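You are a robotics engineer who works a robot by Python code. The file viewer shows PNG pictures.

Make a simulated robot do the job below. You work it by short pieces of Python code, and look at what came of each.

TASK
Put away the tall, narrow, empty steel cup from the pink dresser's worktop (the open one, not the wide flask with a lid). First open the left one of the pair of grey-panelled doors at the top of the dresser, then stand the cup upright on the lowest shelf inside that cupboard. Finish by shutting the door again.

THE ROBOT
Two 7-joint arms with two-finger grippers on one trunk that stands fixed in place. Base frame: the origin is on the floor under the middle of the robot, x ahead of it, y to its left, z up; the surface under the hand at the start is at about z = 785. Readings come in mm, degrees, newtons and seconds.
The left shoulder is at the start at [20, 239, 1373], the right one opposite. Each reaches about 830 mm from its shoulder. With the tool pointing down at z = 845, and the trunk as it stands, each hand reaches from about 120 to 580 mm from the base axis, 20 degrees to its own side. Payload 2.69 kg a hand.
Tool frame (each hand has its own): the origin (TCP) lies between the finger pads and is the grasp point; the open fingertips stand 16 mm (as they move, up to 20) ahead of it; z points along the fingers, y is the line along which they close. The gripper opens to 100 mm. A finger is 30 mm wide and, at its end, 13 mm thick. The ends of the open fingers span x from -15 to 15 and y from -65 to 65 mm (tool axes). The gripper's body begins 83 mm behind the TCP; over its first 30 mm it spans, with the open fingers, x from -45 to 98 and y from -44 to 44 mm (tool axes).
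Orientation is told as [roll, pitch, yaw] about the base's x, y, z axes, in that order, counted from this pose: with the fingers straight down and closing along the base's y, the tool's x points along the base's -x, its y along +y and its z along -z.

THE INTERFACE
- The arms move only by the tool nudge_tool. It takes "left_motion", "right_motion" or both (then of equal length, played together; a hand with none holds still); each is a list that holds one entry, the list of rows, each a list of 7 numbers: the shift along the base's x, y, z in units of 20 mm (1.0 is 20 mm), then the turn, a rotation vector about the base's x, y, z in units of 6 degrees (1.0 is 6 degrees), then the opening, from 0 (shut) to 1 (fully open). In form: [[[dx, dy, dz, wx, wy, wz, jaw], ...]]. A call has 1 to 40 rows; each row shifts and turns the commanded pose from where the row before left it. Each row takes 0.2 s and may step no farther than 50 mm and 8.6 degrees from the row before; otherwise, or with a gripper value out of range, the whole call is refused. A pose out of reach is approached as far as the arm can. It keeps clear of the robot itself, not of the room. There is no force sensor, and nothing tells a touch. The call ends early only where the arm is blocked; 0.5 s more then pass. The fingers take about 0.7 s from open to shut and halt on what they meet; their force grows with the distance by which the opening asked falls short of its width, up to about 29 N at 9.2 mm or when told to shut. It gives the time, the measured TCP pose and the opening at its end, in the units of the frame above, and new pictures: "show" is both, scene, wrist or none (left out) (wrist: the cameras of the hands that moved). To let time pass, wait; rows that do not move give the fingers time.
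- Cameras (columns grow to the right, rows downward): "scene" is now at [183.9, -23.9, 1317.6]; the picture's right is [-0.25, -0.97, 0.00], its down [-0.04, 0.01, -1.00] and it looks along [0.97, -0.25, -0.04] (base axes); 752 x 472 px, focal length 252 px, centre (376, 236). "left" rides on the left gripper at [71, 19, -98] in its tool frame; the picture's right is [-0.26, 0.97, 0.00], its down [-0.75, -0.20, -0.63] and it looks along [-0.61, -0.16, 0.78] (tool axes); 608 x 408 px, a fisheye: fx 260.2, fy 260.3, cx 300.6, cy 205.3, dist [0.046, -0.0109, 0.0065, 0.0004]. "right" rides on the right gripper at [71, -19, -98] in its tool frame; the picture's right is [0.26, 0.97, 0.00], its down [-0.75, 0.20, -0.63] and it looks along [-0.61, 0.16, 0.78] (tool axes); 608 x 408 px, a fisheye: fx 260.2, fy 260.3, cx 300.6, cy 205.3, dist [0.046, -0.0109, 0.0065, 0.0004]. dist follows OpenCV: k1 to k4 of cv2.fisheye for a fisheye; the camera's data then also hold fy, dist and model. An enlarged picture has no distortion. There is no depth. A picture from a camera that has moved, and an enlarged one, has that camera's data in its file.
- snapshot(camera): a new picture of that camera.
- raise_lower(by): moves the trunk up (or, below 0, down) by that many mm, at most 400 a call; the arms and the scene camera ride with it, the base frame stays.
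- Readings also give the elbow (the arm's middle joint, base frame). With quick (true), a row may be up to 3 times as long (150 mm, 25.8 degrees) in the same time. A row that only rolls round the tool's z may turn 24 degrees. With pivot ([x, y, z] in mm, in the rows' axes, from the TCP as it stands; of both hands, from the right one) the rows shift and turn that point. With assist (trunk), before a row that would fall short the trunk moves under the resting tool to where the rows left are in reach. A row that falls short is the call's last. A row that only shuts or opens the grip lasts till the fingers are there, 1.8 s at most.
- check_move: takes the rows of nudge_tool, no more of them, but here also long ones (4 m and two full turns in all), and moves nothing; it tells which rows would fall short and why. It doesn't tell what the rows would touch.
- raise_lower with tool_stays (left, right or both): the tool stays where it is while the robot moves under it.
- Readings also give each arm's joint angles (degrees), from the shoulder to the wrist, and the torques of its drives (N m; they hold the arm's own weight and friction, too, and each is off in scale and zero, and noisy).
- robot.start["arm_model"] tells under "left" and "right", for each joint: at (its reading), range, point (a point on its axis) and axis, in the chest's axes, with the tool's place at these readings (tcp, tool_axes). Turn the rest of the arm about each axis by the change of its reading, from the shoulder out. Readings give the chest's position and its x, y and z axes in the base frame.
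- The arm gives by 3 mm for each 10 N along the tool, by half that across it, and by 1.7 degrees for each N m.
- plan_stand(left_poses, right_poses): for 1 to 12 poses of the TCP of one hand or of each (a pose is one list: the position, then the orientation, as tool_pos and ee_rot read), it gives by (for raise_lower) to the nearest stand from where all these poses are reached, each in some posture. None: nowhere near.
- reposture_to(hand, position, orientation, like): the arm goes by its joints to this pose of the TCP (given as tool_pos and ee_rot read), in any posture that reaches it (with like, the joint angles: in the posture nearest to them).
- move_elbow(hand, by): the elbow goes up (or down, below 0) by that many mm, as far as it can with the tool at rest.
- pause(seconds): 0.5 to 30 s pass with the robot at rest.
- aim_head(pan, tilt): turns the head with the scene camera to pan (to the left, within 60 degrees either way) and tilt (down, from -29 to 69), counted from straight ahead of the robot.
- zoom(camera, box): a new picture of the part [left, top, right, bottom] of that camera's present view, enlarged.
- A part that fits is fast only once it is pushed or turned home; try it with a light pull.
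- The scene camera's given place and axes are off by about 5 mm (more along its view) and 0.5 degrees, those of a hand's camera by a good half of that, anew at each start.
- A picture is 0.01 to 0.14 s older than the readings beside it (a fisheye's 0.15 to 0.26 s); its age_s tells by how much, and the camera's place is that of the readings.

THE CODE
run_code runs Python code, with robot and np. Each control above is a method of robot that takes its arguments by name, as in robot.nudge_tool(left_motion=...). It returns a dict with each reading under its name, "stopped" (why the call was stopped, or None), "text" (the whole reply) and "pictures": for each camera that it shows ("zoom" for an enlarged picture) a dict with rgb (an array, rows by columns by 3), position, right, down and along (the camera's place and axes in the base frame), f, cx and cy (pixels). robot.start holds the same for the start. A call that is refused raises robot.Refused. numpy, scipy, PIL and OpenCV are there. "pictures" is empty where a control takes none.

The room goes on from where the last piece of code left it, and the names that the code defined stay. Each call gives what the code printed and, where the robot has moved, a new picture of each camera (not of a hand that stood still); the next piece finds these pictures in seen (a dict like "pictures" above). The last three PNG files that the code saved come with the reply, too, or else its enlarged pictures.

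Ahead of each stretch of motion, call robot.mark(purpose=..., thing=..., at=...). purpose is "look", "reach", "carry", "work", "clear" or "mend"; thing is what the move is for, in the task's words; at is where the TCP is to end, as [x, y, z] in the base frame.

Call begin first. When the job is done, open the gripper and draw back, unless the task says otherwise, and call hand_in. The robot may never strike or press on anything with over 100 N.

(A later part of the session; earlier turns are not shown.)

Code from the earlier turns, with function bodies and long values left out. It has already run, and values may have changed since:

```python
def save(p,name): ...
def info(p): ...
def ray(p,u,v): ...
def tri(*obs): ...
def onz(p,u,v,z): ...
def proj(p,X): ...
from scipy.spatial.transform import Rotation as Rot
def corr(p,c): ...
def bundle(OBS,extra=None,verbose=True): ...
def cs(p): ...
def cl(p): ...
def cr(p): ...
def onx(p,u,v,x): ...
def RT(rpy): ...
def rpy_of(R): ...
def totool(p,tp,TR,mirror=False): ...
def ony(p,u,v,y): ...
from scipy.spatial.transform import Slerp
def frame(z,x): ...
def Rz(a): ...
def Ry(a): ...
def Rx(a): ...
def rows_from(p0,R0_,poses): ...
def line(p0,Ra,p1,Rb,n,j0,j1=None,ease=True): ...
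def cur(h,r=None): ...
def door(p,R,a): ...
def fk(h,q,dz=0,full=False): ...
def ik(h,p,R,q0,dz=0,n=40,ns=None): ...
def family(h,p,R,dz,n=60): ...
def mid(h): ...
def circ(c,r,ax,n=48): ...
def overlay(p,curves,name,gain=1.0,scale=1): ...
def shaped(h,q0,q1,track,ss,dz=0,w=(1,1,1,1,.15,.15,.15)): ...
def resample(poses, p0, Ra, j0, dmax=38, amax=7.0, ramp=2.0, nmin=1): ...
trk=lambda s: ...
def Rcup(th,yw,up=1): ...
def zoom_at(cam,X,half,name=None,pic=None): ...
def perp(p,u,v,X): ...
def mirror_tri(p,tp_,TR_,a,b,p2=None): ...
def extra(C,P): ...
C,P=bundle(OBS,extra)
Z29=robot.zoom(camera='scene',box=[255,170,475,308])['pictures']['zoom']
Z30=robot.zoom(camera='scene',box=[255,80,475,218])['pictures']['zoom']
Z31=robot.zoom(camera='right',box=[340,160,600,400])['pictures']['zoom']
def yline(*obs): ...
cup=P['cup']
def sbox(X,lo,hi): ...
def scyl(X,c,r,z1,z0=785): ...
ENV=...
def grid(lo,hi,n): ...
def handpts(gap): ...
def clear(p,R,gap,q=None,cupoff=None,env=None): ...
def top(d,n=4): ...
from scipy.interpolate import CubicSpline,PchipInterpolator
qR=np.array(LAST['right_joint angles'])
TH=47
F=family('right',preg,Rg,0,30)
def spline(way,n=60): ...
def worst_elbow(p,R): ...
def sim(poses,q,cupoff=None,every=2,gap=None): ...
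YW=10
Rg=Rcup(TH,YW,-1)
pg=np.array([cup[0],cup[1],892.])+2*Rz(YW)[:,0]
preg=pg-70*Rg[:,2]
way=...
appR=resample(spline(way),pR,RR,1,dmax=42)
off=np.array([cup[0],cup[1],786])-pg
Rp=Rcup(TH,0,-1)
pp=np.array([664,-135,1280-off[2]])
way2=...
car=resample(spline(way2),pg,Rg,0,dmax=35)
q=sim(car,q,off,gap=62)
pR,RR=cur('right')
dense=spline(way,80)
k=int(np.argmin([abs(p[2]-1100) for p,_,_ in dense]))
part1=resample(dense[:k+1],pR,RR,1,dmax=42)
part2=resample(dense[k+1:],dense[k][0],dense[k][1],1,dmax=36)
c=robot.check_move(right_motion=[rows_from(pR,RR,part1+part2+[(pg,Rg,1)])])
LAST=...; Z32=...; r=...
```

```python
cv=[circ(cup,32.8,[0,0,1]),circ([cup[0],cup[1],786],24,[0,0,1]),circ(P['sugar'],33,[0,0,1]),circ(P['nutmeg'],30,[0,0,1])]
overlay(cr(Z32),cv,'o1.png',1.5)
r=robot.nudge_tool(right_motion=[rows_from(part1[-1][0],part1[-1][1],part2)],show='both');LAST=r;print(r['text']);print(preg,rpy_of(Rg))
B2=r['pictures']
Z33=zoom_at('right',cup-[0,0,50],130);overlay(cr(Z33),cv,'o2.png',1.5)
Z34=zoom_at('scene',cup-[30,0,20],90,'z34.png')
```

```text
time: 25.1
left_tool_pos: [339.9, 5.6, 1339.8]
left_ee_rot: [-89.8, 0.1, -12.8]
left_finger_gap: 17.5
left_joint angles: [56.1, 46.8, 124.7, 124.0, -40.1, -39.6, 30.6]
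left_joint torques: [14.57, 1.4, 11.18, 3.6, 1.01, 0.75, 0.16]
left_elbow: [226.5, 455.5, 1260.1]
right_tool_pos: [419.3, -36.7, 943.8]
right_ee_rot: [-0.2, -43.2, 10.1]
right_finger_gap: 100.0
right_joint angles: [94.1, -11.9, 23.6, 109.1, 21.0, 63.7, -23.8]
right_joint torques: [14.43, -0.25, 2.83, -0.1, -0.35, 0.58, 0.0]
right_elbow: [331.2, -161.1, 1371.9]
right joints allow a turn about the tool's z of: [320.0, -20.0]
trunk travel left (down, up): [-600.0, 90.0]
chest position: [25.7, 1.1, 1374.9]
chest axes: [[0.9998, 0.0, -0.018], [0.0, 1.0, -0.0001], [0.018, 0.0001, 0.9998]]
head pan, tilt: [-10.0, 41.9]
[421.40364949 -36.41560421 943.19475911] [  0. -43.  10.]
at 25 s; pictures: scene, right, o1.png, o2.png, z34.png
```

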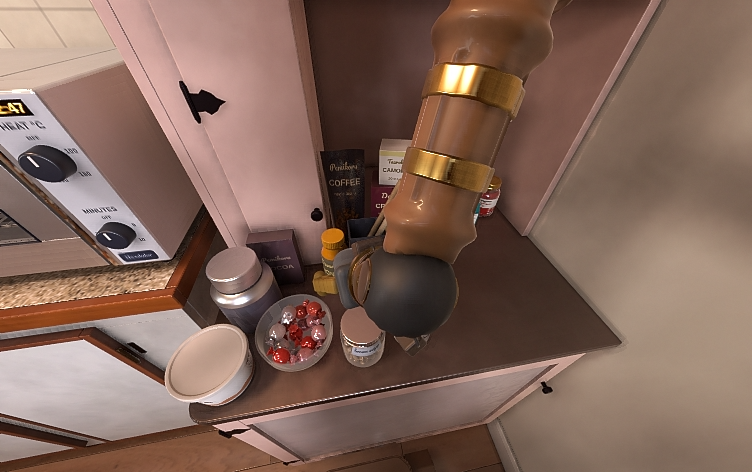

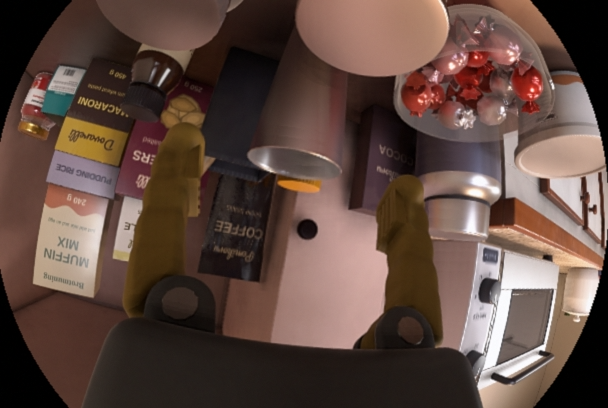

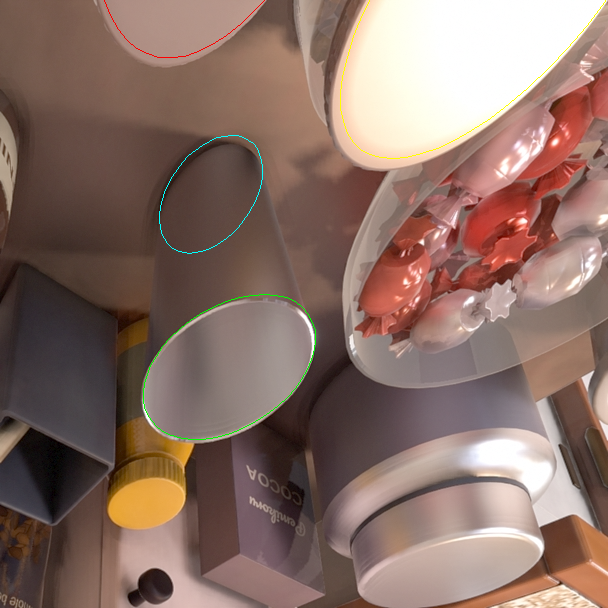

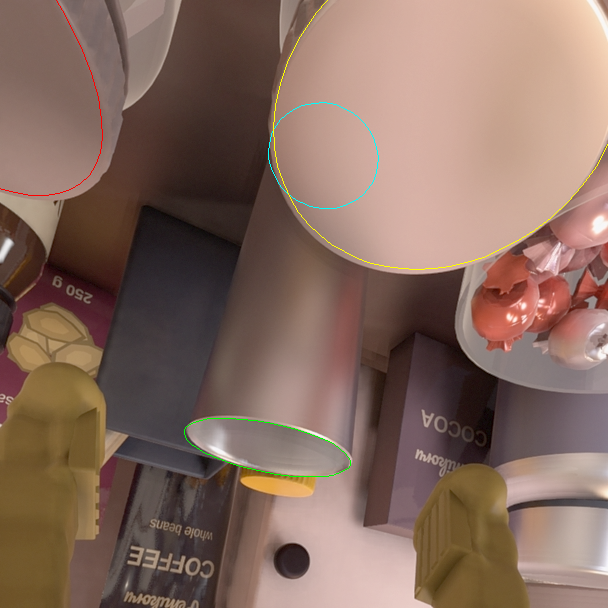

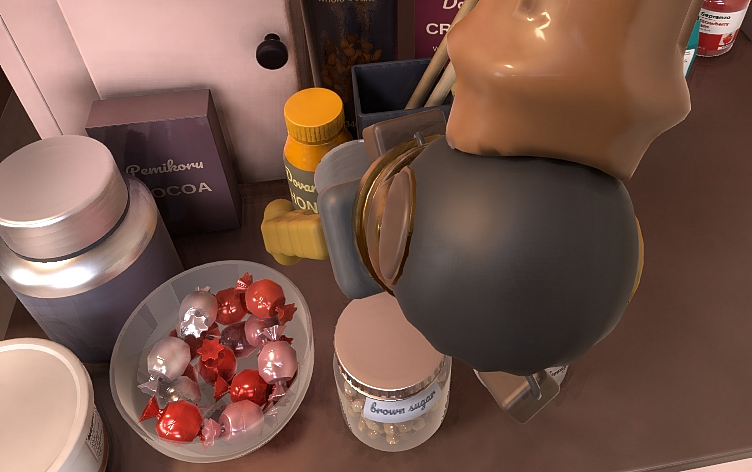

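```python
p,R=cur('right')
pg=np.array([468.6,-28.0,892.5])
poses=line(p,R,pg,Rg,6,1,.88)
print(robot.check_move(right_motion=[rows_from(p,R,poses)])['text'])
r=robot.nudge_tool(right_motion=[rows_from(p,R,poses)],show='both');LAST=r;print(r['text'])
B3=r['pictures']
Z35=robot.zoom(camera='right',box=[140,0,460,320])['pictures']['zoom'];overlay(cr(Z35),cv,'o2.png',1.5)
p,R=cur('right');print(top(clear(p,R,88,np.array(r['right_joint angles'])),6))
```

```text
every row is in reach
time: 27.0
left_tool_pos: [339.9, 5.6, 1339.8]
left_ee_rot: [-89.8, 0.1, -12.8]
left_finger_gap: 17.5
left_joint angles: [56.1, 46.9, 124.8, 124.0, -40.1, -39.6, 30.6]
left_joint torques: [14.59, 0.98, 11.22, 3.5, 1.04, 0.76, 0.2]
left_elbow: [226.5, 455.5, 1260.1]
right_tool_pos: [467.3, -29.0, 891.1]
right_ee_rot: [-0.1, -43.0, 10.0]
right_finger_gap: 87.9
right_joint angles: [85.8, -12.5, 20.2, 90.9, 19.9, 53.2, -26.7]
right_joint torques: [15.44, -0.78, 2.62, -1.06, -0.31, 0.6, 0.03]
right_elbow: [328.3, -159.5, 1323.9]
right joints allow a turn about the tool's z of: [320.0, -20.0]
trunk travel left (down, up): [-600.0, 90.0]
chest position: [25.7, 1.1, 1374.9]
chest axes: [[0.9998, 0.0, -0.018], [0.0, 1.0, -0.0001], [0.018, 0.0001, 0.9998]]
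head pan, tilt: [-10.0, 41.9]
[('sugar', 15), ('nutmeg', 17), ('bowl', 22), ('holder', 34), ('honey', 40), ('vanilla', 45)]
at 27 s; pictures: scene, right, o2.png
```

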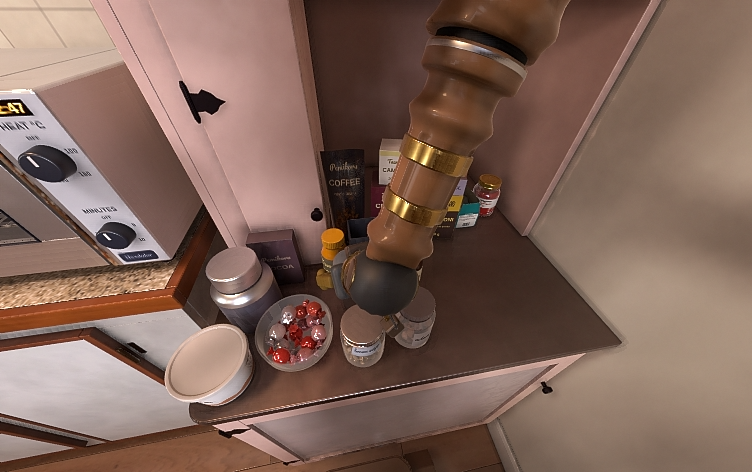

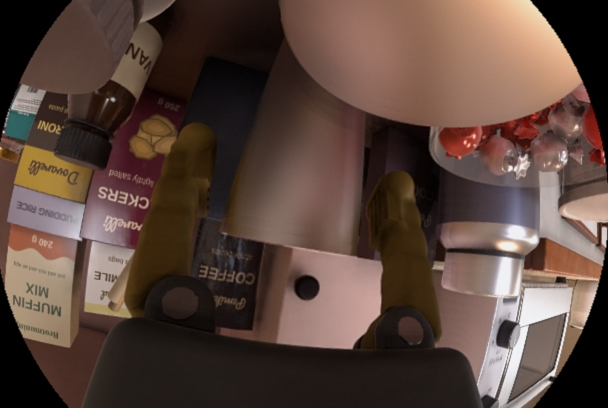

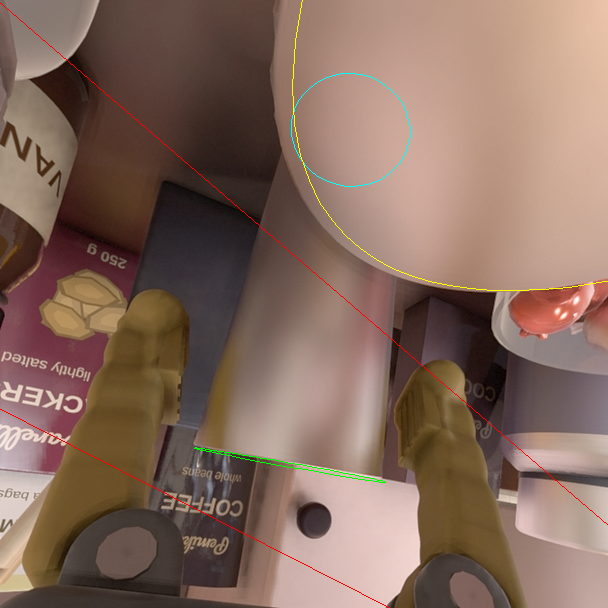

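```python
r=robot.nudge_tool(right_motion=[[[0.05,0.04,0.04,0,0,0,0.72],[0,0,0,0,0,0,0.62],[0,0,0,0,0,0,0.4]]],show='wrist');LAST=r;print(r['text'])
Z36=robot.zoom(camera='right',box=[140,0,460,320])['pictures']['zoom'];overlay(cr(Z36),cv[:3],'o2.png',1.5)
GP,GR=cur('right')
```

```text
time: 28.3
left_tool_pos: [339.9, 5.6, 1339.8]
left_ee_rot: [-89.8, 0.1, -12.8]
left_finger_gap: 17.5
left_joint angles: [56.1, 46.8, 124.8, 124.0, -40.1, -39.6, 30.6]
left_joint torques: [14.96, 0.95, 11.33, 3.41, 0.98, 0.75, 0.19]
left_elbow: [226.5, 455.5, 1260.1]
right_tool_pos: [469.1, -26.8, 891.7]
right_ee_rot: [0.2, -42.8, 10.1]
right_finger_gap: 67.7
right_joint angles: [86.1, -12.5, 20.3, 91.0, 19.9, 52.8, -26.8]
right_joint torques: [16.61, -1.04, 2.91, -0.91, -0.29, 0.82, 0.02]
right_elbow: [329.2, -158.9, 1329.1]
right joints allow a turn about the tool's z of: [320.0, -20.0]
trunk travel left (down, up): [-600.0, 90.0]
chest position: [25.7, 1.1, 1374.8]
chest axes: [[0.9998, 0.0, -0.018], [0.0, 1.0, -0.0001], [0.018, 0.0001, 0.9998]]
head pan, tilt: [-10.0, 41.9]
at 28 s; pictures: scene, right, o2.png
```

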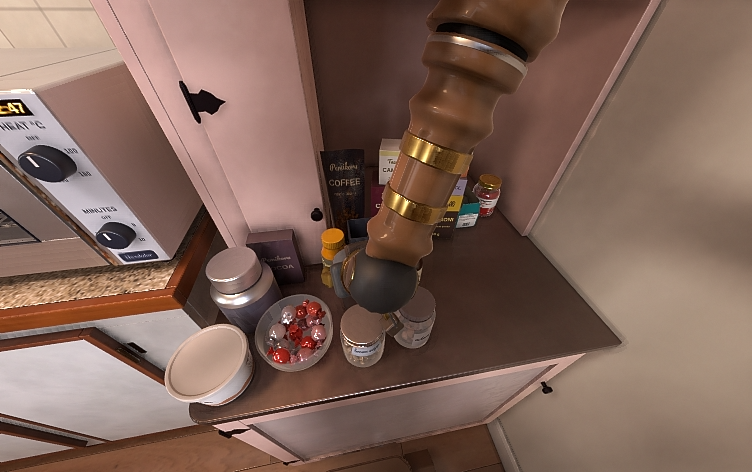

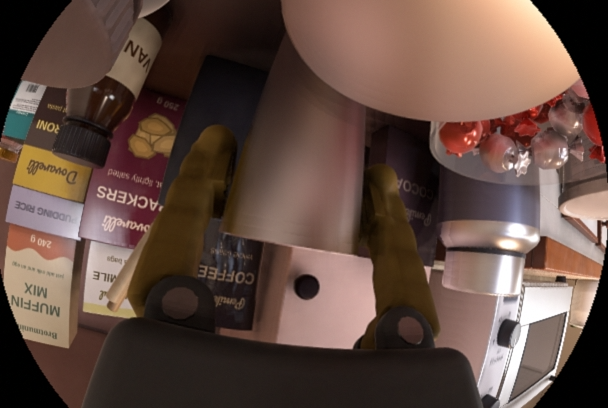

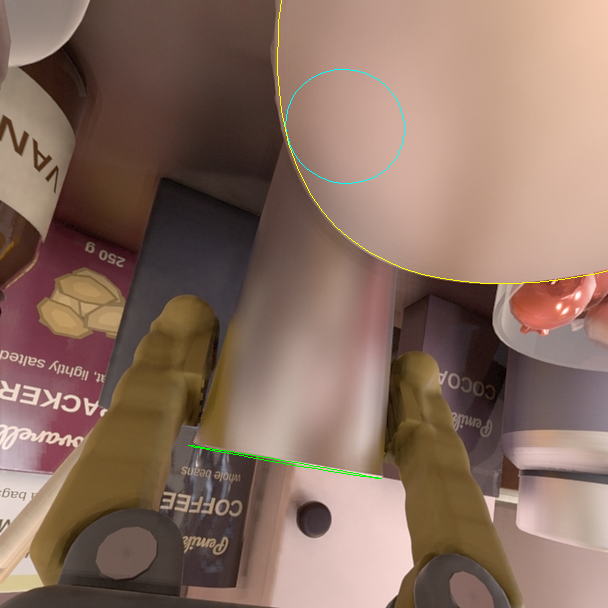

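```python
off=np.array([466.9,-28.0,786])-GP;print(off)
pp=np.array([666,-135,1280-off[2]])
robot.mark(purpose="carry",thing="tall narrow steel cup to the lowest shelf",at=np.round(pp,1).tolist())
poses=[(GP+[0,0,d],GR,0.4) for d in (3,11,24,37,45)]
r=robot.nudge_tool(right_motion=[rows_from(GP,GR,poses)],show='both');LAST=r;print(r['text'])
def cupmodel(p,R):
    M=R@GR.T;b=p+M@off;ax=M[:,2]
    return [circ(b+133.5*ax,32.8,ax),circ(b,24,ax)]
p,R=cur('right')
Z37=robot.zoom(camera='right',box=[140,0,460,320])['pictures']['zoom'];overlay(cr(Z37),cupmodel(p,R),'o2.png',1.5)
```

```text
[  -2.2   -1.2 -105.7]
time: 30.0
left_tool_pos: [339.9, 5.5, 1339.8]
left_ee_rot: [-89.8, 0.1, -12.8]
left_finger_gap: 17.5
left_joint angles: [55.8, 46.5, 125.6, 124.0, -40.8, -40.0, 31.6]
left_joint torques: [14.09, 1.02, 11.88, 3.51, 1.01, 0.76, 0.08]
left_elbow: [226.5, 456.1, 1253.6]
right_tool_pos: [469.1, -27.5, 938.4]
right_ee_rot: [0.1, -42.8, 10.1]
right_finger_gap: 67.7
right_joint angles: [94.4, -11.2, 23.4, 100.0, 22.5, 54.1, -27.7]
right_joint torques: [16.78, 0.71, 3.26, -0.61, -0.25, 0.71, 0.0]
right_elbow: [336.7, -167.8, 1371.6]
right joints allow a turn about the tool's z of: [320.0, -20.0]
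trunk travel left (down, up): [-600.0, 90.0]
chest position: [24.7, 0.4, 1372.1]
chest axes: [[0.9998, 0.0, -0.018], [0.0, 1.0, -0.0001], [0.018, 0.0001, 0.9998]]
head pan, tilt: [-10.0, 41.9]
at 30 s; pictures: scene, right, o2.png
```

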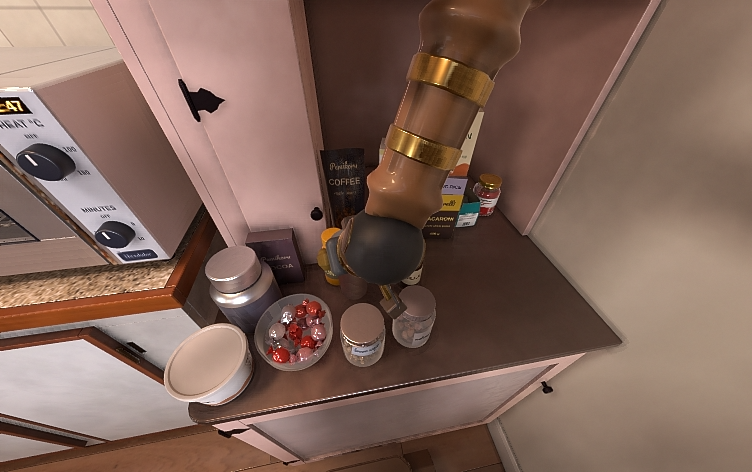

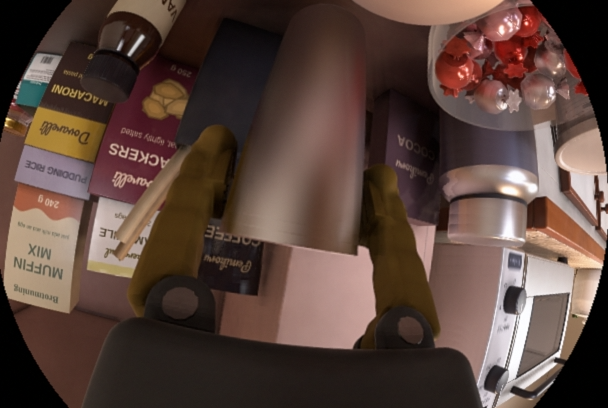

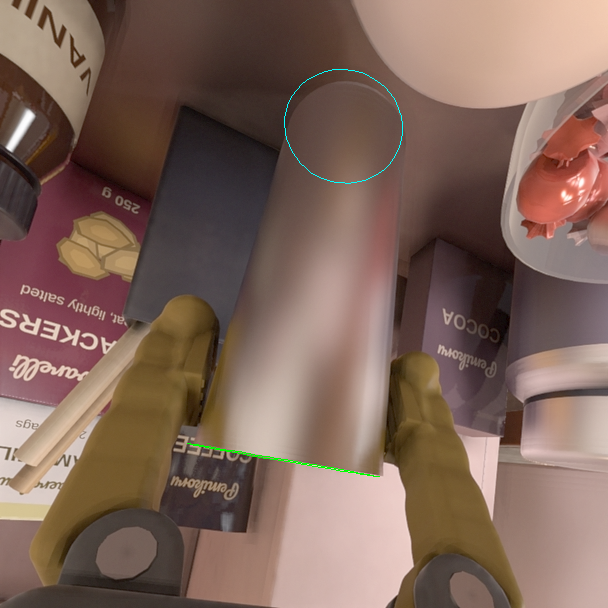

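```python
p0,Ra=cur('right');q=np.array(LAST['right_joint angles'])
off=np.array([-2.2,-1.2,-103.]);
Rp=Rz(-6)@GR   # yaw 4 deg
pf=np.array([545,-138,1398.])
way2=[(p0,Ra,.4),(np.array([468,-42,990.]),Rz(2)@GR,.4),(np.array([472,-85,1045.]),Rz(3)@GR,.4),(np.array([492,-125,1120.]),GR,.4),(np.array([520,-138,1260.]),Rz(-5)@GR,.4),(pf,Rp,.4)]
car=resample(spline(way2),p0,Ra,.4,dmax=36);print(len(car))
def inward(p,R,q):
    for k in range(25): q,e=ik('right',p,R,q,0,ns=lambda q:np.array([0,-.08,0,0,0,0,0]))
    return q
q2=sim(car,q,off,gap=68,every=1)
qq=q
for p,R,j in car[::2]:
    qq=inward(p,R,qq);print(np.round(p),np.round(qq),top(clear(p,R,68,qq,off),2))
pp=np.array([666,-138,1383.])
print(robot.check_move(right_motion=[rows_from(p0,Ra,car+line(pf,Rp,pp+[0,0,12],Rp,4,.4)+[(pp,Rp,.4)]+line(pp,Rp,pp+[-140,0,30],Rp,4,.9))])['text'])
```

```text
16
0 [469. -29. 947.] [ 94.  -7.  27. 101.  22.  55. -33.] 0.0 [ 362. -187. 1364.] -340 [('honey', 28), ('sugar', 33), ('holder', 38)]
1 [468. -35. 973.] [ 97.  -2.  31. 106.  22.  57. -38.] 0.0 [ 365. -212. 1381.] -352 [('honey', 33), ('sugar', 34), ('holder', 40)]
2 [ 468.  -51. 1005.] [101.   3.  33. 112.  22.  57. -41.] 0.0 [ 365. -241. 1406.] -373 [('holder', 42), ('honey', 43), ('spoons', 43)]
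3 [ 470.  -74. 1031.] [105.   9.  33. 118.  21.  56. -44.] 0.0 [ 360. -274. 1428.] -398 [('holder', 43), ('spoons', 46), ('vanilla', 46)]
4 [ 475.  -95. 1059.] [110.  14.  33. 121.  22.  54. -47.] 0.0 [ 350. -301. 1452.] -417 [('spoons', 44), ('holder', 57), ('vanilla', 58)]
5 [ 483. -113. 1089.] [115.  18.  33. 124.  25.  52. -50.] 0.0 [ 337. -322. 1477.] -432 [('spoons', 37), ('ldoor', 64), ('holder', 79)]
6 [ 492. -125. 1120.] [121.  20.  34. 125.  30.  49. -54.] 0.0 [ 322. -336. 1503.] -440 [('spoons', 36), ('ldoor', 71), ('boxes', 80)]
7 [ 500. -130. 1155.] [127.  22.  34. 126.  37.  46. -58.] 0.0 [ 306. -342. 1529.] -442 [('spoons', 60), ('ldoor', 66), ('boxes', 75)]
8 [ 507. -134. 1189.] [132.  22.  35. 125.  45.  44. -63.] 0.0 [ 288. -346. 1554.] -443 [('ldoor', 68), ('boxes', 71), ('low', 73)]
9 [ 513. -137. 1224.] [138.  23.  35. 124.  54.  42. -69.] 0.0 [ 269. -348. 1576.] -442 [('low', 54), ('boxes', 68), ('ldoor', 70)]
10 [ 520. -138. 1259.] [142.  23.  36. 122.  63.  40. -76.] 0.0 [ 252. -348. 1593.] -438 [('low', 49), ('ldoor', 66), ('rdoor', 77)]
11 [ 526. -138. 1293.] [146.  24.  38. 120.  73.  41. -86.] 0.0 [ 237. -353. 1604.] -434 [('low', 45), ('ldoor', 66), ('rdoor', 74)]
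12 [ 533. -138. 1328.] [147.  26.  41. 116.  82.  43. -95.] 0.0 [ 227. -363. 1607.] -430 [('low', 40), ('ldoor', 66), ('rknob', 69)]
13 [ 539. -138. 1363.] [ 147.   28.   47.  112.   88.   48. -103.] 0.0 [ 224. -373. 1604.] -424 [('low', 36), ('ldoor', 67), ('rknob', 68)]
14 [ 543. -138. 1389.] [ 146.   30.   52.  109.   91.   54. -108.] 0.0 [ 226. -382. 1597.] -418 [('low', 33), ('ldoor', 67), ('rdoor', 68)]
15 [ 545. -138. 1398.] [ 143.   32.   56.  108.   90.   57. -110.] 0.0 [ 231. -388. 1588.] -416 [('low', 35), ('rdoor', 67), ('ldoor', 67)]
[469. -29. 947.] [101. -23.  14. 101.  23.  48. -12.] [('ldoor', 4), ('honey', 28)]
[ 468.  -51. 1005.] [113. -23.  13. 112.  17.  46.  -4.] [('ldoor', 11), ('holder', 42)]
[ 475.  -95. 1059.] [124. -23.   8. 121.   5.  43.   8.] [('ldoor', 23), ('spoons', 44)]
[ 492. -125. 1120.] [135. -23.   4. 125.  -5.  36.  20.] [('spoons', 36), ('ldoor', 39)]
[ 507. -134. 1189.] [147. -23.   4. 125. -16.  25.  32.] [('ldoor', 56), ('boxes', 71)]
[ 520. -138. 1259.] [158. -23.   3. 122. -42.  15.  59.] [('low', 49), ('ldoor', 58)]
[ 533. -138. 1328.] [164.  -8.  11. 116. -42.  -4.  51.] [('low', 40), ('ldoor', 66)]
[ 543. -138. 1389.] [168.  -6.  12. 109. -13. -15.  21.] [('low', 33), ('ldoor', 67)]
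every row is in reach
at 30 s; pictures: scene
```

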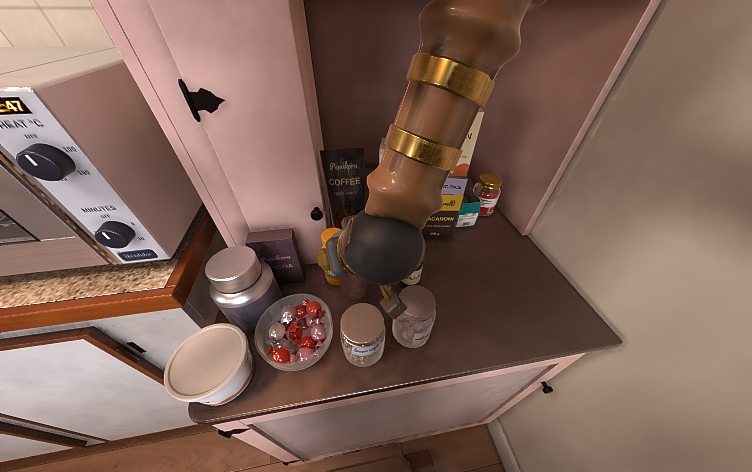

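```python
r=robot.nudge_tool(right_motion=[rows_from(p0,Ra,car)]);print(r['text'])
if not r['stopped']:
    r=robot.aim_head(pan=-18,tilt=-3)
LAST=r
p,R=cur('right');print(p,rpy_of(R))
off=np.array([-2.2,-1.2,-105.7])
Z38=zoom_at('scene',p+[0,0,-20],105);overlay(cs(Z38),cupmodel(p,R),'o1.png',1.2)
Z39=robot.zoom(camera='right',box=[140,0,460,320])['pictures']['zoom'];overlay(cr(Z39),cupmodel(p,R),'o2.png',1.2)
```

```text
time: 34.4
left_tool_pos: [339.9, 5.5, 1339.8]
left_ee_rot: [-89.8, 0.1, -12.9]
left_finger_gap: 17.5
left_joint angles: [55.9, 46.5, 125.6, 124.0, -40.8, -40.0, 31.7]
left_joint torques: [13.71, 1.18, 12.19, 3.25, 0.99, 0.86, -0.15]
left_elbow: [227.5, 455.8, 1254.1]
right_tool_pos: [546.2, -138.4, 1396.9]
right_ee_rot: [0.1, -42.9, 4.4]
right_finger_gap: 67.7
right_joint angles: [169.8, -17.9, 1.9, 108.1, 37.7, -19.3, -23.3]
right_joint torques: [12.83, 3.6, -2.44, -6.88, 0.12, 0.73, 0.07]
right_elbow: [99.6, -138.6, 1671.5]
right joints allow a turn about the tool's z of: [20.0, -240.0]
trunk travel left (down, up): [-600.0, 90.0]
chest position: [24.1, 0.3, 1372.8]
chest axes: [[0.9998, 0.0001, -0.018], [-0.0001, 1.0, 0.0], [0.018, 0.0, 0.9998]]
head pan, tilt: [-10.0, 41.9]
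[ 544.5 -138.  1397.3] [  0.1 -42.8   4.4]
at 36 s; pictures: scene, right, o1.png, o2.png
```

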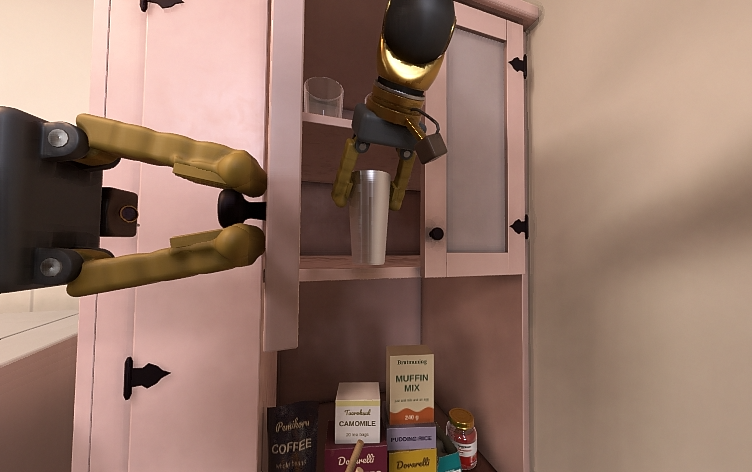

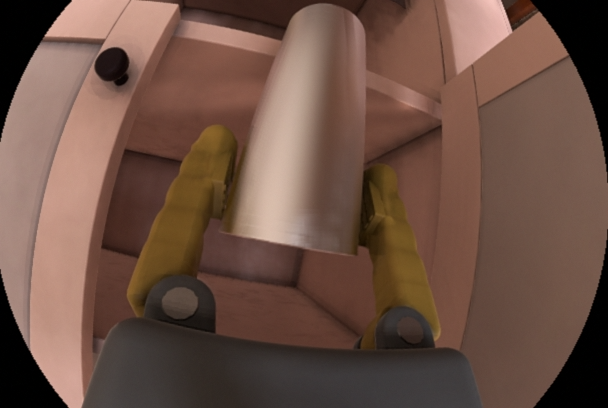

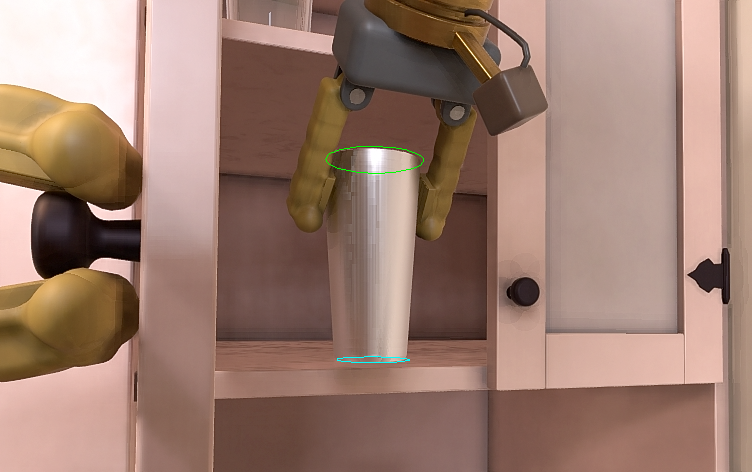

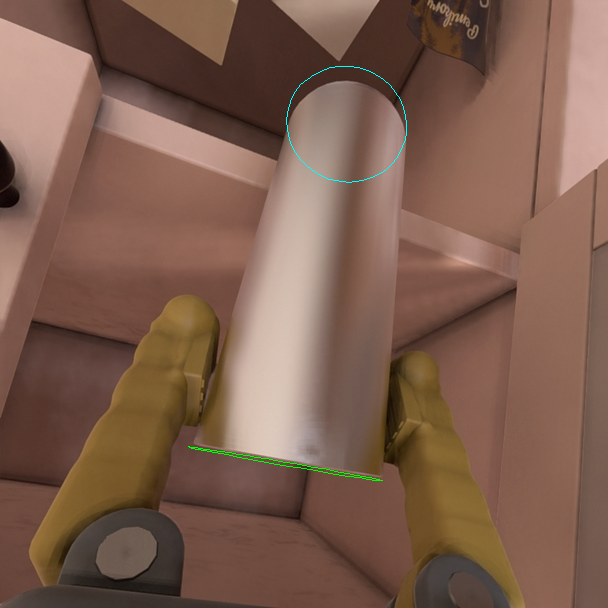

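```python
Z40=robot.zoom(camera='scene',box=[320,225,420,288])['pictures']['zoom'];overlay(cs(Z40),cupmodel(p,R),'o1.png',1.0)
Z41=robot.zoom(camera='right',box=[170,0,470,300])['pictures']['zoom'];save(Z41,'z41.png')
Z42=robot.zoom(camera='right',box=[60,200,260,400])['pictures']['zoom'];save(Z42,'z42.png')
print(info(Z40),info(Z41))
```

```text
{'position': [181.5, -28.3, 1324.5], 'right': [-0.3072, -0.9516, 0.0056], 'down': [0.0302, -0.0156, -0.9994], 'along': [0.9512, -0.3068, 0.0336], 'f': 1888.0, 'cx': 421.0, 'cy': 82.4, 'age_s': 0.027} {'position': [429.0, -166.6, 1420.8], 'right': [-0.2622, 0.9491, -0.1744], 'down': [0.1068, 0.2081, 0.9722], 'along': [0.9591, 0.2362, -0.1559], 'f': 371.3, 'cx': 253.2, 'cy': 437.7, 'age_s': 0.198}
at 36 s; pictures: o1.png, z41.png, z42.png
```

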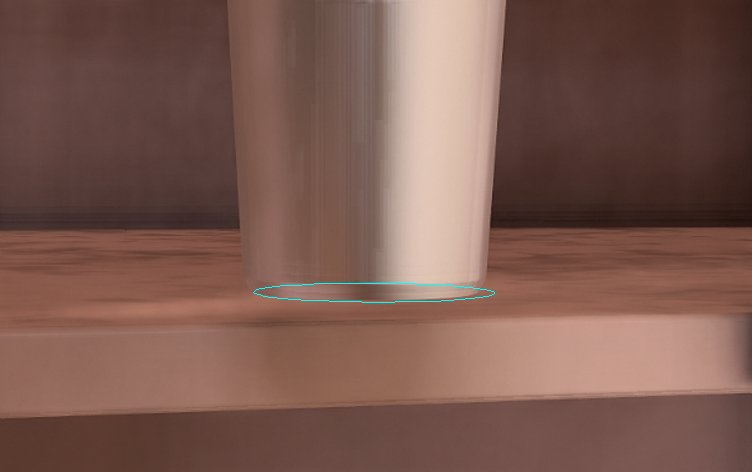

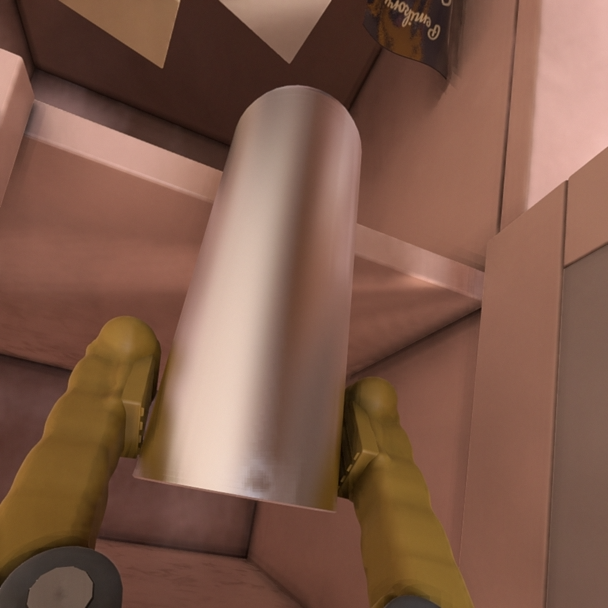

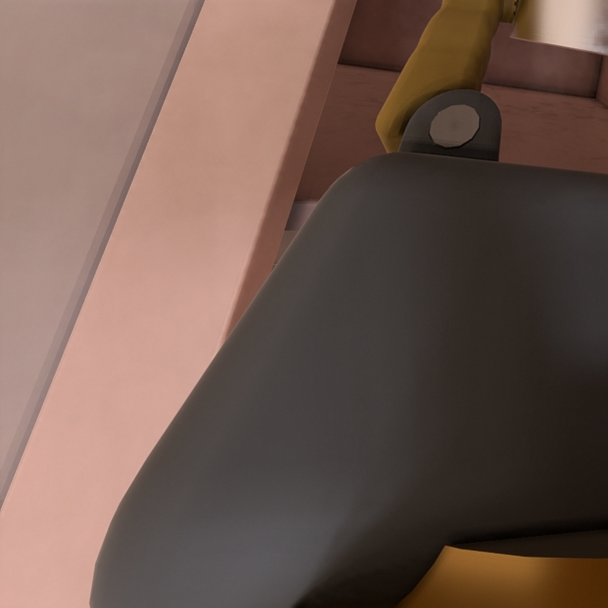

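```python
a,b,c_=cs(Z29),cs(Z30),cr(Z31);d_=cr(Z41);e_=cs(Z40);f_=cr(Z42)
print('low top',yline((a,150,379),(a,560,371),(e_,0,333),(e_,745,314),(d_,24,133),(d_,214,201),(d_,357,255),(d_,481,301)))
print('low bot',yline((a,148,422),(a,560,407),(e_,0,418),(e_,745,393),(d_,35,100),(d_,222,172),(d_,358,223),(d_,484,272)))
print('up bot',yline((b,163,184),(b,559,243),(c_,240,232),(c_,370,245),(f_,300,201)))
print('cup bottom',onx(e_,365,301,542-21),onx(e_,244,283,542),onx(e_,487,281,542))
p0,Ra=cur('right');q=np.array(LAST['right_joint angles'])
pp=np.array([665,-138,1385.])
way3=[(p0,Ra,.4),(np.array([600,-138,1398.]),Ra,.4),(np.array([650,-138,1396.]),Ra,.4),(pp+[0,0,7],Ra,.4)]
ins=resample(spline(way3),p0,Ra,.4,dmax=22)
sim(ins,q,off,gap=68,every=1)
print(robot.check_move(right_motion=[rows_from(p0,Ra,ins+[(pp,Ra,.4)])])['text'])
```

```text
low top (array([ 600.5, 1279.9]), array([ 0.9, -0.3, -0.6, -0. , -0.1, -0.7,  0.2,  0.6]))
low bot (array([ 600.9, 1260.6]), array([ 0.4, -0.3,  0.2, -0.3,  0.4,  0.3, -0.4, -0.3]))
up bot (array([ 621.8, 1530.9]), array([ 0.7,  0.9,  0.1, -0.3, -1.6]))
cup bottom [ 521.  -131.  1291.7] [ 542.  -112.5 1293.8] [ 542.  -163.  1293.5]
0 [ 550. -138. 1397.] [169. -17.   3. 107.  33. -19. -20.] 0.0 [ 136. -145. 1667.] -415 [('low', 29), ('rdoor', 66), ('ldoor', 67)]
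1 [ 565. -138. 1398.] [166. -16.   2. 103.  29. -20. -16.] 0.0 [ 150. -150. 1664.] -410 [('low', 17), ('rdoor', 65), ('ldoor', 69)]
2 [ 585. -138. 1398.] [163. -15.   2.  99.  25. -21. -13.] 0.0 [ 168. -155. 1658.] -402 [('low', 12), ('rdoor', 64), ('up', 69)]
3 [ 605. -138. 1398.] [159. -14.   2.  94.  21. -22.  -9.] 0.0 [ 185. -159. 1651.] -393 [('low', 12), ('up', 54), ('rdoor', 65)]
4 [ 625. -138. 1397.] [156. -13.   1.  88.  17. -23.  -6.] 0.0 [ 203. -164. 1642.] -382 [('low', 12), ('up', 40), ('rdoor', 66)]
5 [ 645. -138. 1396.] [152. -12.   1.  83.  14. -25.  -3.] 0.0 [ 221. -169. 1633.] -371 [('low', 11), ('up', 26), ('rdoor', 64)]
6 [ 660. -138. 1394.] [149. -11.   2.  79.  10. -26.  -1.] 0.0 [ 234. -174. 1624.] -363 [('low', 8), ('up', 22), ('rdoor', 63)]
7 [ 665. -138. 1392.] [148. -10.   3.  78.   7. -26.   1.] 0.0 [ 239. -179. 1622.] -360 [('low', 6), ('up', 20), ('rdoor', 63)]
every row is in reach
at 36 s; pictures: scene
```

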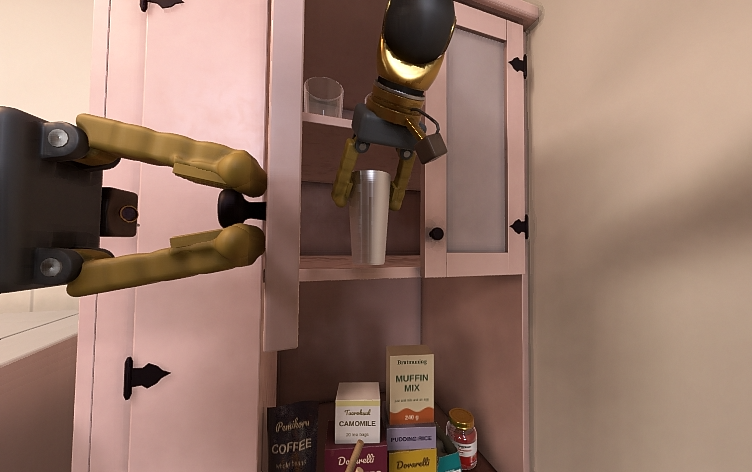

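```python
r=robot.nudge_tool(right_motion=[rows_from(p0,Ra,ins)],show='both');LAST=r;print(r['text'])
p,R=cur('right')
Z43=zoom_at('scene',p+[0,0,-95],28);overlay(cs(Z43),cupmodel(p,R)+[circ([p[0]-2,p[1]-1,1279.9],24,[0,0,1])],'o1.png',1.6)
Z44=zoom_at('scene',p+[0,0,10],90,'z44.png')
```

```text
time: 38.1
left_tool_pos: [339.9, 5.6, 1339.8]
left_ee_rot: [-89.8, 0.1, -12.8]
left_finger_gap: 17.5
left_joint angles: [55.8, 46.6, 125.6, 124.0, -40.8, -39.9, 31.6]
left_joint torques: [13.87, 1.17, 11.86, 3.79, 0.96, 0.94, 0.07]
left_elbow: [229.0, 455.1, 1255.0]
right_tool_pos: [664.1, -139.6, 1391.4]
right_ee_rot: [0.0, -42.8, 4.4]
right_finger_gap: 67.7
right_joint angles: [148.4, -16.4, -5.0, 78.4, 26.3, -27.5, -12.0]
right_joint torques: [16.96, 3.82, -2.72, -7.89, 0.0, 0.86, 0.01]
right_elbow: [208.5, -151.4, 1622.3]
right joints allow a turn about the tool's z of: [20.0, -210.0]
trunk travel left (down, up): [-600.0, 90.0]
chest position: [25.1, 0.6, 1373.3]
chest axes: [[0.9998, 0.0, -0.018], [-0.0001, 1.0, -0.0001], [0.018, 0.0001, 0.9998]]
head pan, tilt: [-17.9, -2.9]
at 38 s; pictures: scene, right, o1.png, z44.png
```

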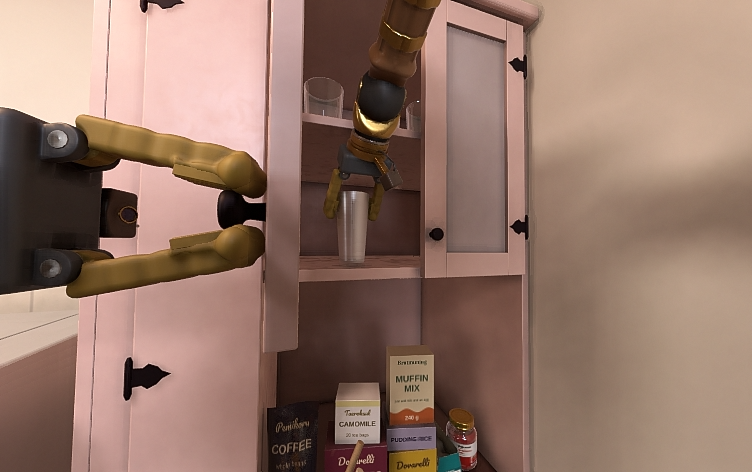

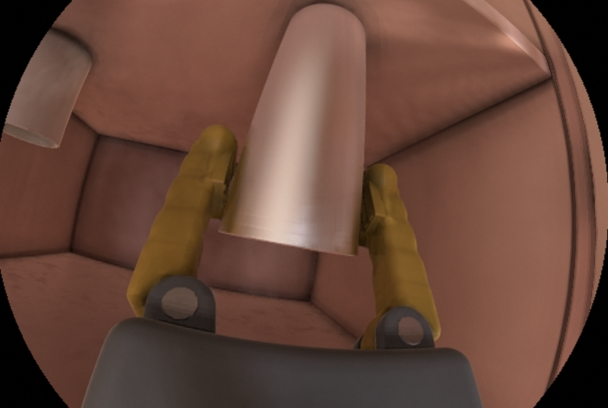

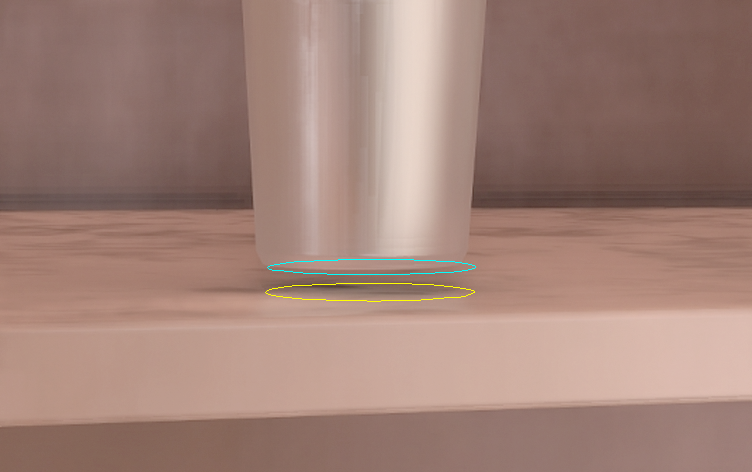

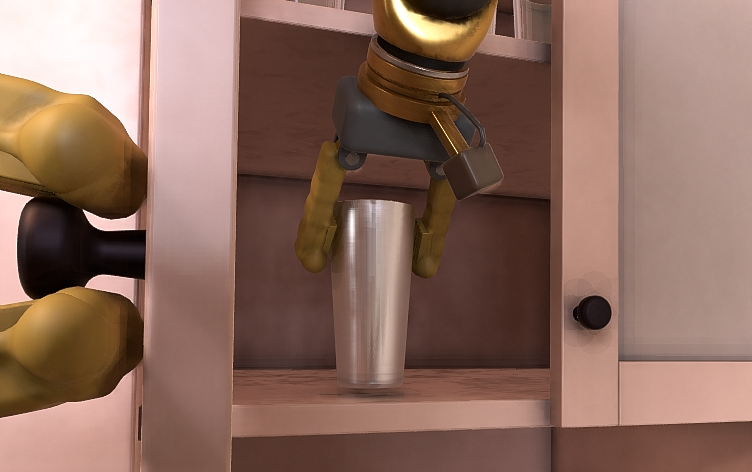

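```python
r=robot.nudge_tool(right_motion=[[[0,0,d/20,0,0,0,.4] for d in(-3.2,-2.6,-1.4)]],show='wrist');LAST=r;print(r['text'])
p,R=cur('right')
Z45=zoom_at('scene',p+[0,0,-88],28);overlay(cs(Z45),cupmodel(p,R)+[circ([p[0]-2,p[1]-1,1279.9],24,[0,0,1])],'o1.png',1.6)
Z46=robot.zoom(camera='right',box=[140,0,460,320])['pictures']['zoom'];overlay(cr(Z46),cupmodel(p,R),'o2.png',1.2)
```

```text
time: 39.1
left_tool_pos: [339.9, 5.5, 1339.8]
left_ee_rot: [-89.8, 0.1, -12.8]
left_finger_gap: 17.5
left_joint angles: [55.8, 46.6, 125.6, 124.0, -40.8, -39.9, 31.6]
left_joint torques: [14.71, 0.6, 11.29, 3.0, 0.99, 0.66, 0.2]
left_elbow: [229.0, 455.1, 1255.0]
right_tool_pos: [664.5, -138.5, 1386.0]
right_ee_rot: [0.0, -43.0, 4.3]
right_finger_gap: 67.7
right_joint angles: [148.1, -16.4, -4.7, 79.1, 26.4, -26.3, -12.2]
right_joint torques: [16.9, 2.67, -2.04, -6.95, 0.09, 0.46, 0.08]
right_elbow: [208.0, -151.1, 1621.0]
right joints allow a turn about the tool's z of: [20.0, -210.0]
trunk travel left (down, up): [-600.0, 90.0]
chest position: [25.1, 0.5, 1373.3]
chest axes: [[0.9998, 0.0, -0.018], [0.0, 1.0, 0.0], [0.018, 0.0, 0.9998]]
head pan, tilt: [-17.9, -2.9]
at 39 s; pictures: scene, right, o1.png, o2.png
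```

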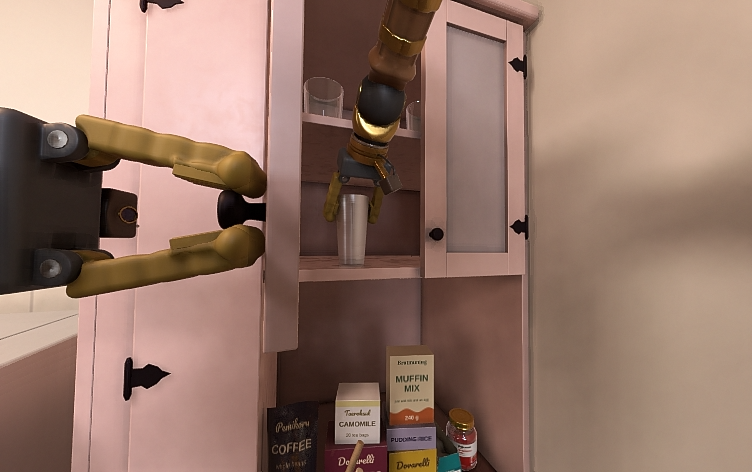

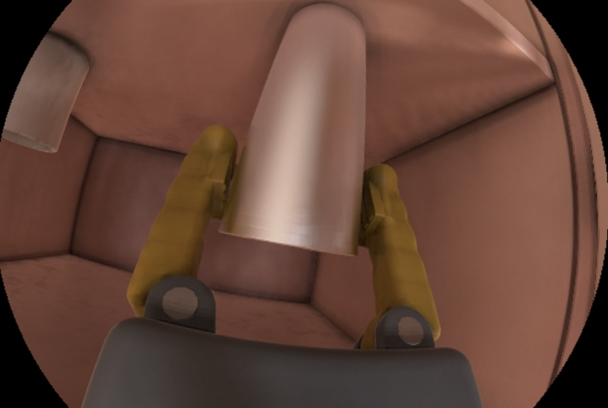

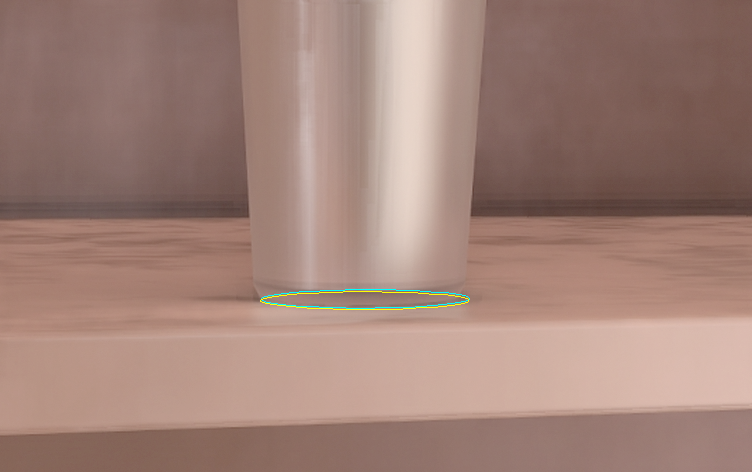

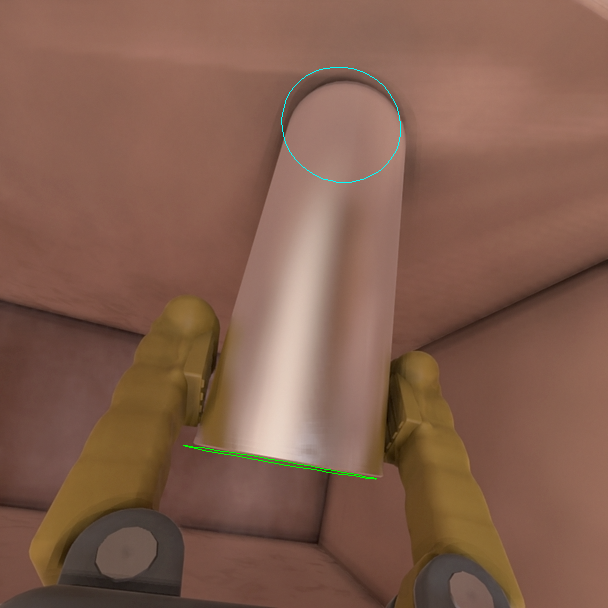

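```python
p0,Ra=cur('right');q=np.array(LAST['right_joint angles'])
pe=np.array([450,-372,1505.]);Re=Rcup(68,0,-1)
way4=[(p0+[0,0,1.5],Ra,1),(p0+[-60,-4,18],Ra,1),(p0+[-135,-22,45],Rcup(49,4,-1),1),(np.array([470,-260,1475.]),Rcup(58,2,-1),1),(pe,Re,1)]
ret=resample(spline(way4),p0+[0,0,1.5],Ra,1,dmax=36)
ENV['cup']=lambda X:scyl(X,p0+[-2,-1,0],33,1414,1280)
sim(ret,q,every=1)
rows=[[0,0,0,0,0,0,.72],[0,0,.075,0,0,0,.85],[0,0,0,0,0,0,1]]+rows_from(p0+[0,0,1.5],Ra,ret)
c=robot.check_move(right_motion=[rows]);print(c['text'])
if 'every row' in c['text']:
    robot.mark(purpose="clear",thing="tall narrow steel cup",at=pe.tolist())
    r=robot.nudge_tool(right_motion=[rows],show='both');LAST=r;print(r['text'])
    Z47=zoom_at('scene',p0+[0,0,10],90,'z47.png')
```

```text
0 [ 656. -139. 1390.] [150. -15.  -3.  81.  23. -26. -10.] 0.0 [ 229. -156. 1623.] -367 [('cup', 8), ('up', 28), ('rdoor', 63)]
1 [ 630. -140. 1396.] [155. -14.   0.  88.  19. -23.  -8.] 0.0 [ 207. -162. 1639.] -381 [('cup', 18), ('up', 38), ('rdoor', 56)]
2 [ 597. -143. 1406.] [161. -12.   3.  95.  16. -22.  -6.] 0.0 [ 176. -168. 1658.] -398 [('cup', 36), ('rdoor', 43), ('up', 55)]
3 [ 563. -149. 1417.] [167. -11.   5. 101.  13. -23.  -4.] 0.0 [ 146. -177. 1672.] -413 [('rdoor', 38), ('cup', 61), ('rknob', 62)]
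4 [ 532. -159. 1430.] [170.  -8.   6. 106.   7. -24.   0.] 0.143 [ 132. -193. 1679.] -427 [('rdoor', 39), ('rknob', 68), ('ldoor', 72)]
5 [ 508. -180. 1444.] [170.  -2.   8. 109.  -4. -29.   7.] 0.321 [ 133. -225. 1682.] -442 [('rdoor', 49), ('rknob', 82), ('ldoor', 90)]
6 [ 490. -208. 1456.] [170.   9.  12. 109. -22. -36.  19.] 0.4 [ 132. -284. 1679.] -458 [('rdoor', 65), ('rknob', 101), ('ldoor', 117)]
7 [ 477. -239. 1468.] [170.  32.  29. 107. -52. -55.  39.] 0.162 [ 122. -396. 1643.] -472 [('wall', 60), ('rdoor', 79), ('rknob', 120)]
8 [ 467. -271. 1479.] [170.  41.  37. 104. -58. -68.  39.] 0.001 [ 114. -438. 1616.] -483 [('wall', 18), ('rdoor', 90), ('up', 141)]
9 [ 459. -304. 1489.] [169.  46.  40. 100. -59. -77.  35.] 0.0 [ 115. -458. 1598.] -491 [('wall', -2), ('rdoor', 99), ('up', 146)]
10 [ 453. -338. 1497.] [167.  50.  44.  96. -60. -84.  31.] 0.0 [ 118. -472. 1583.] -497 [('wall', -16), ('rdoor', 106), ('up', 151)]
11 [ 450. -363. 1503.] [165.  52.  47.  91. -61. -90.  28.] 0.0 [ 123. -479. 1573.] -499 [('wall', -23), ('rdoor', 110), ('up', 152)]
12 [ 450. -372. 1505.] [163.  53.  49.  90. -63. -93.  27.] 0.0 [ 127. -483. 1566.] -500 [('wall', -27), ('rdoor', 110), ('up', 153)]
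every row is in reach
time: 44.6
left_tool_pos: [340.0, 6.7, 1339.7]
left_ee_rot: [-89.8, 0.1, -12.8]
left_finger_gap: 17.5
left_joint angles: [55.8, 46.6, 125.6, 124.0, -40.7, -40.0, 31.6]
left_joint torques: [13.11, 1.43, 10.41, 4.3, 0.92, 0.26, -0.08]
left_elbow: [226.1, 457.9, 1254.4]
right_tool_pos: [475.7, -242.2, 1469.2]
right_ee_rot: [0.3, -33.7, 1.8]
right_finger_gap: 100.0
right_joint angles: [153.8, 48.2, 60.1, 107.3, -72.9, -76.7, 50.7]
right_joint torques: [10.28, -3.84, 5.52, -4.87, -0.51, 0.45, -0.01]
right_elbow: [138.2, -459.9, 1579.5]
right joints allow a turn about the tool's z of: [130.0, -220.0]
trunk travel left (down, up): [-600.0, 90.0]
chest position: [25.2, 1.8, 1371.9]
chest axes: [[0.9998, 0.0, -0.0178], [-0.0001, 1.0, -0.001], [0.0178, 0.001, 0.9998]]
head pan, tilt: [-17.9, -2.9]
stopped in row 14 (right hand): the arm was blocked; the commanded pose is now the measured one
at 45 s; pictures: scene, right, z47.png
```

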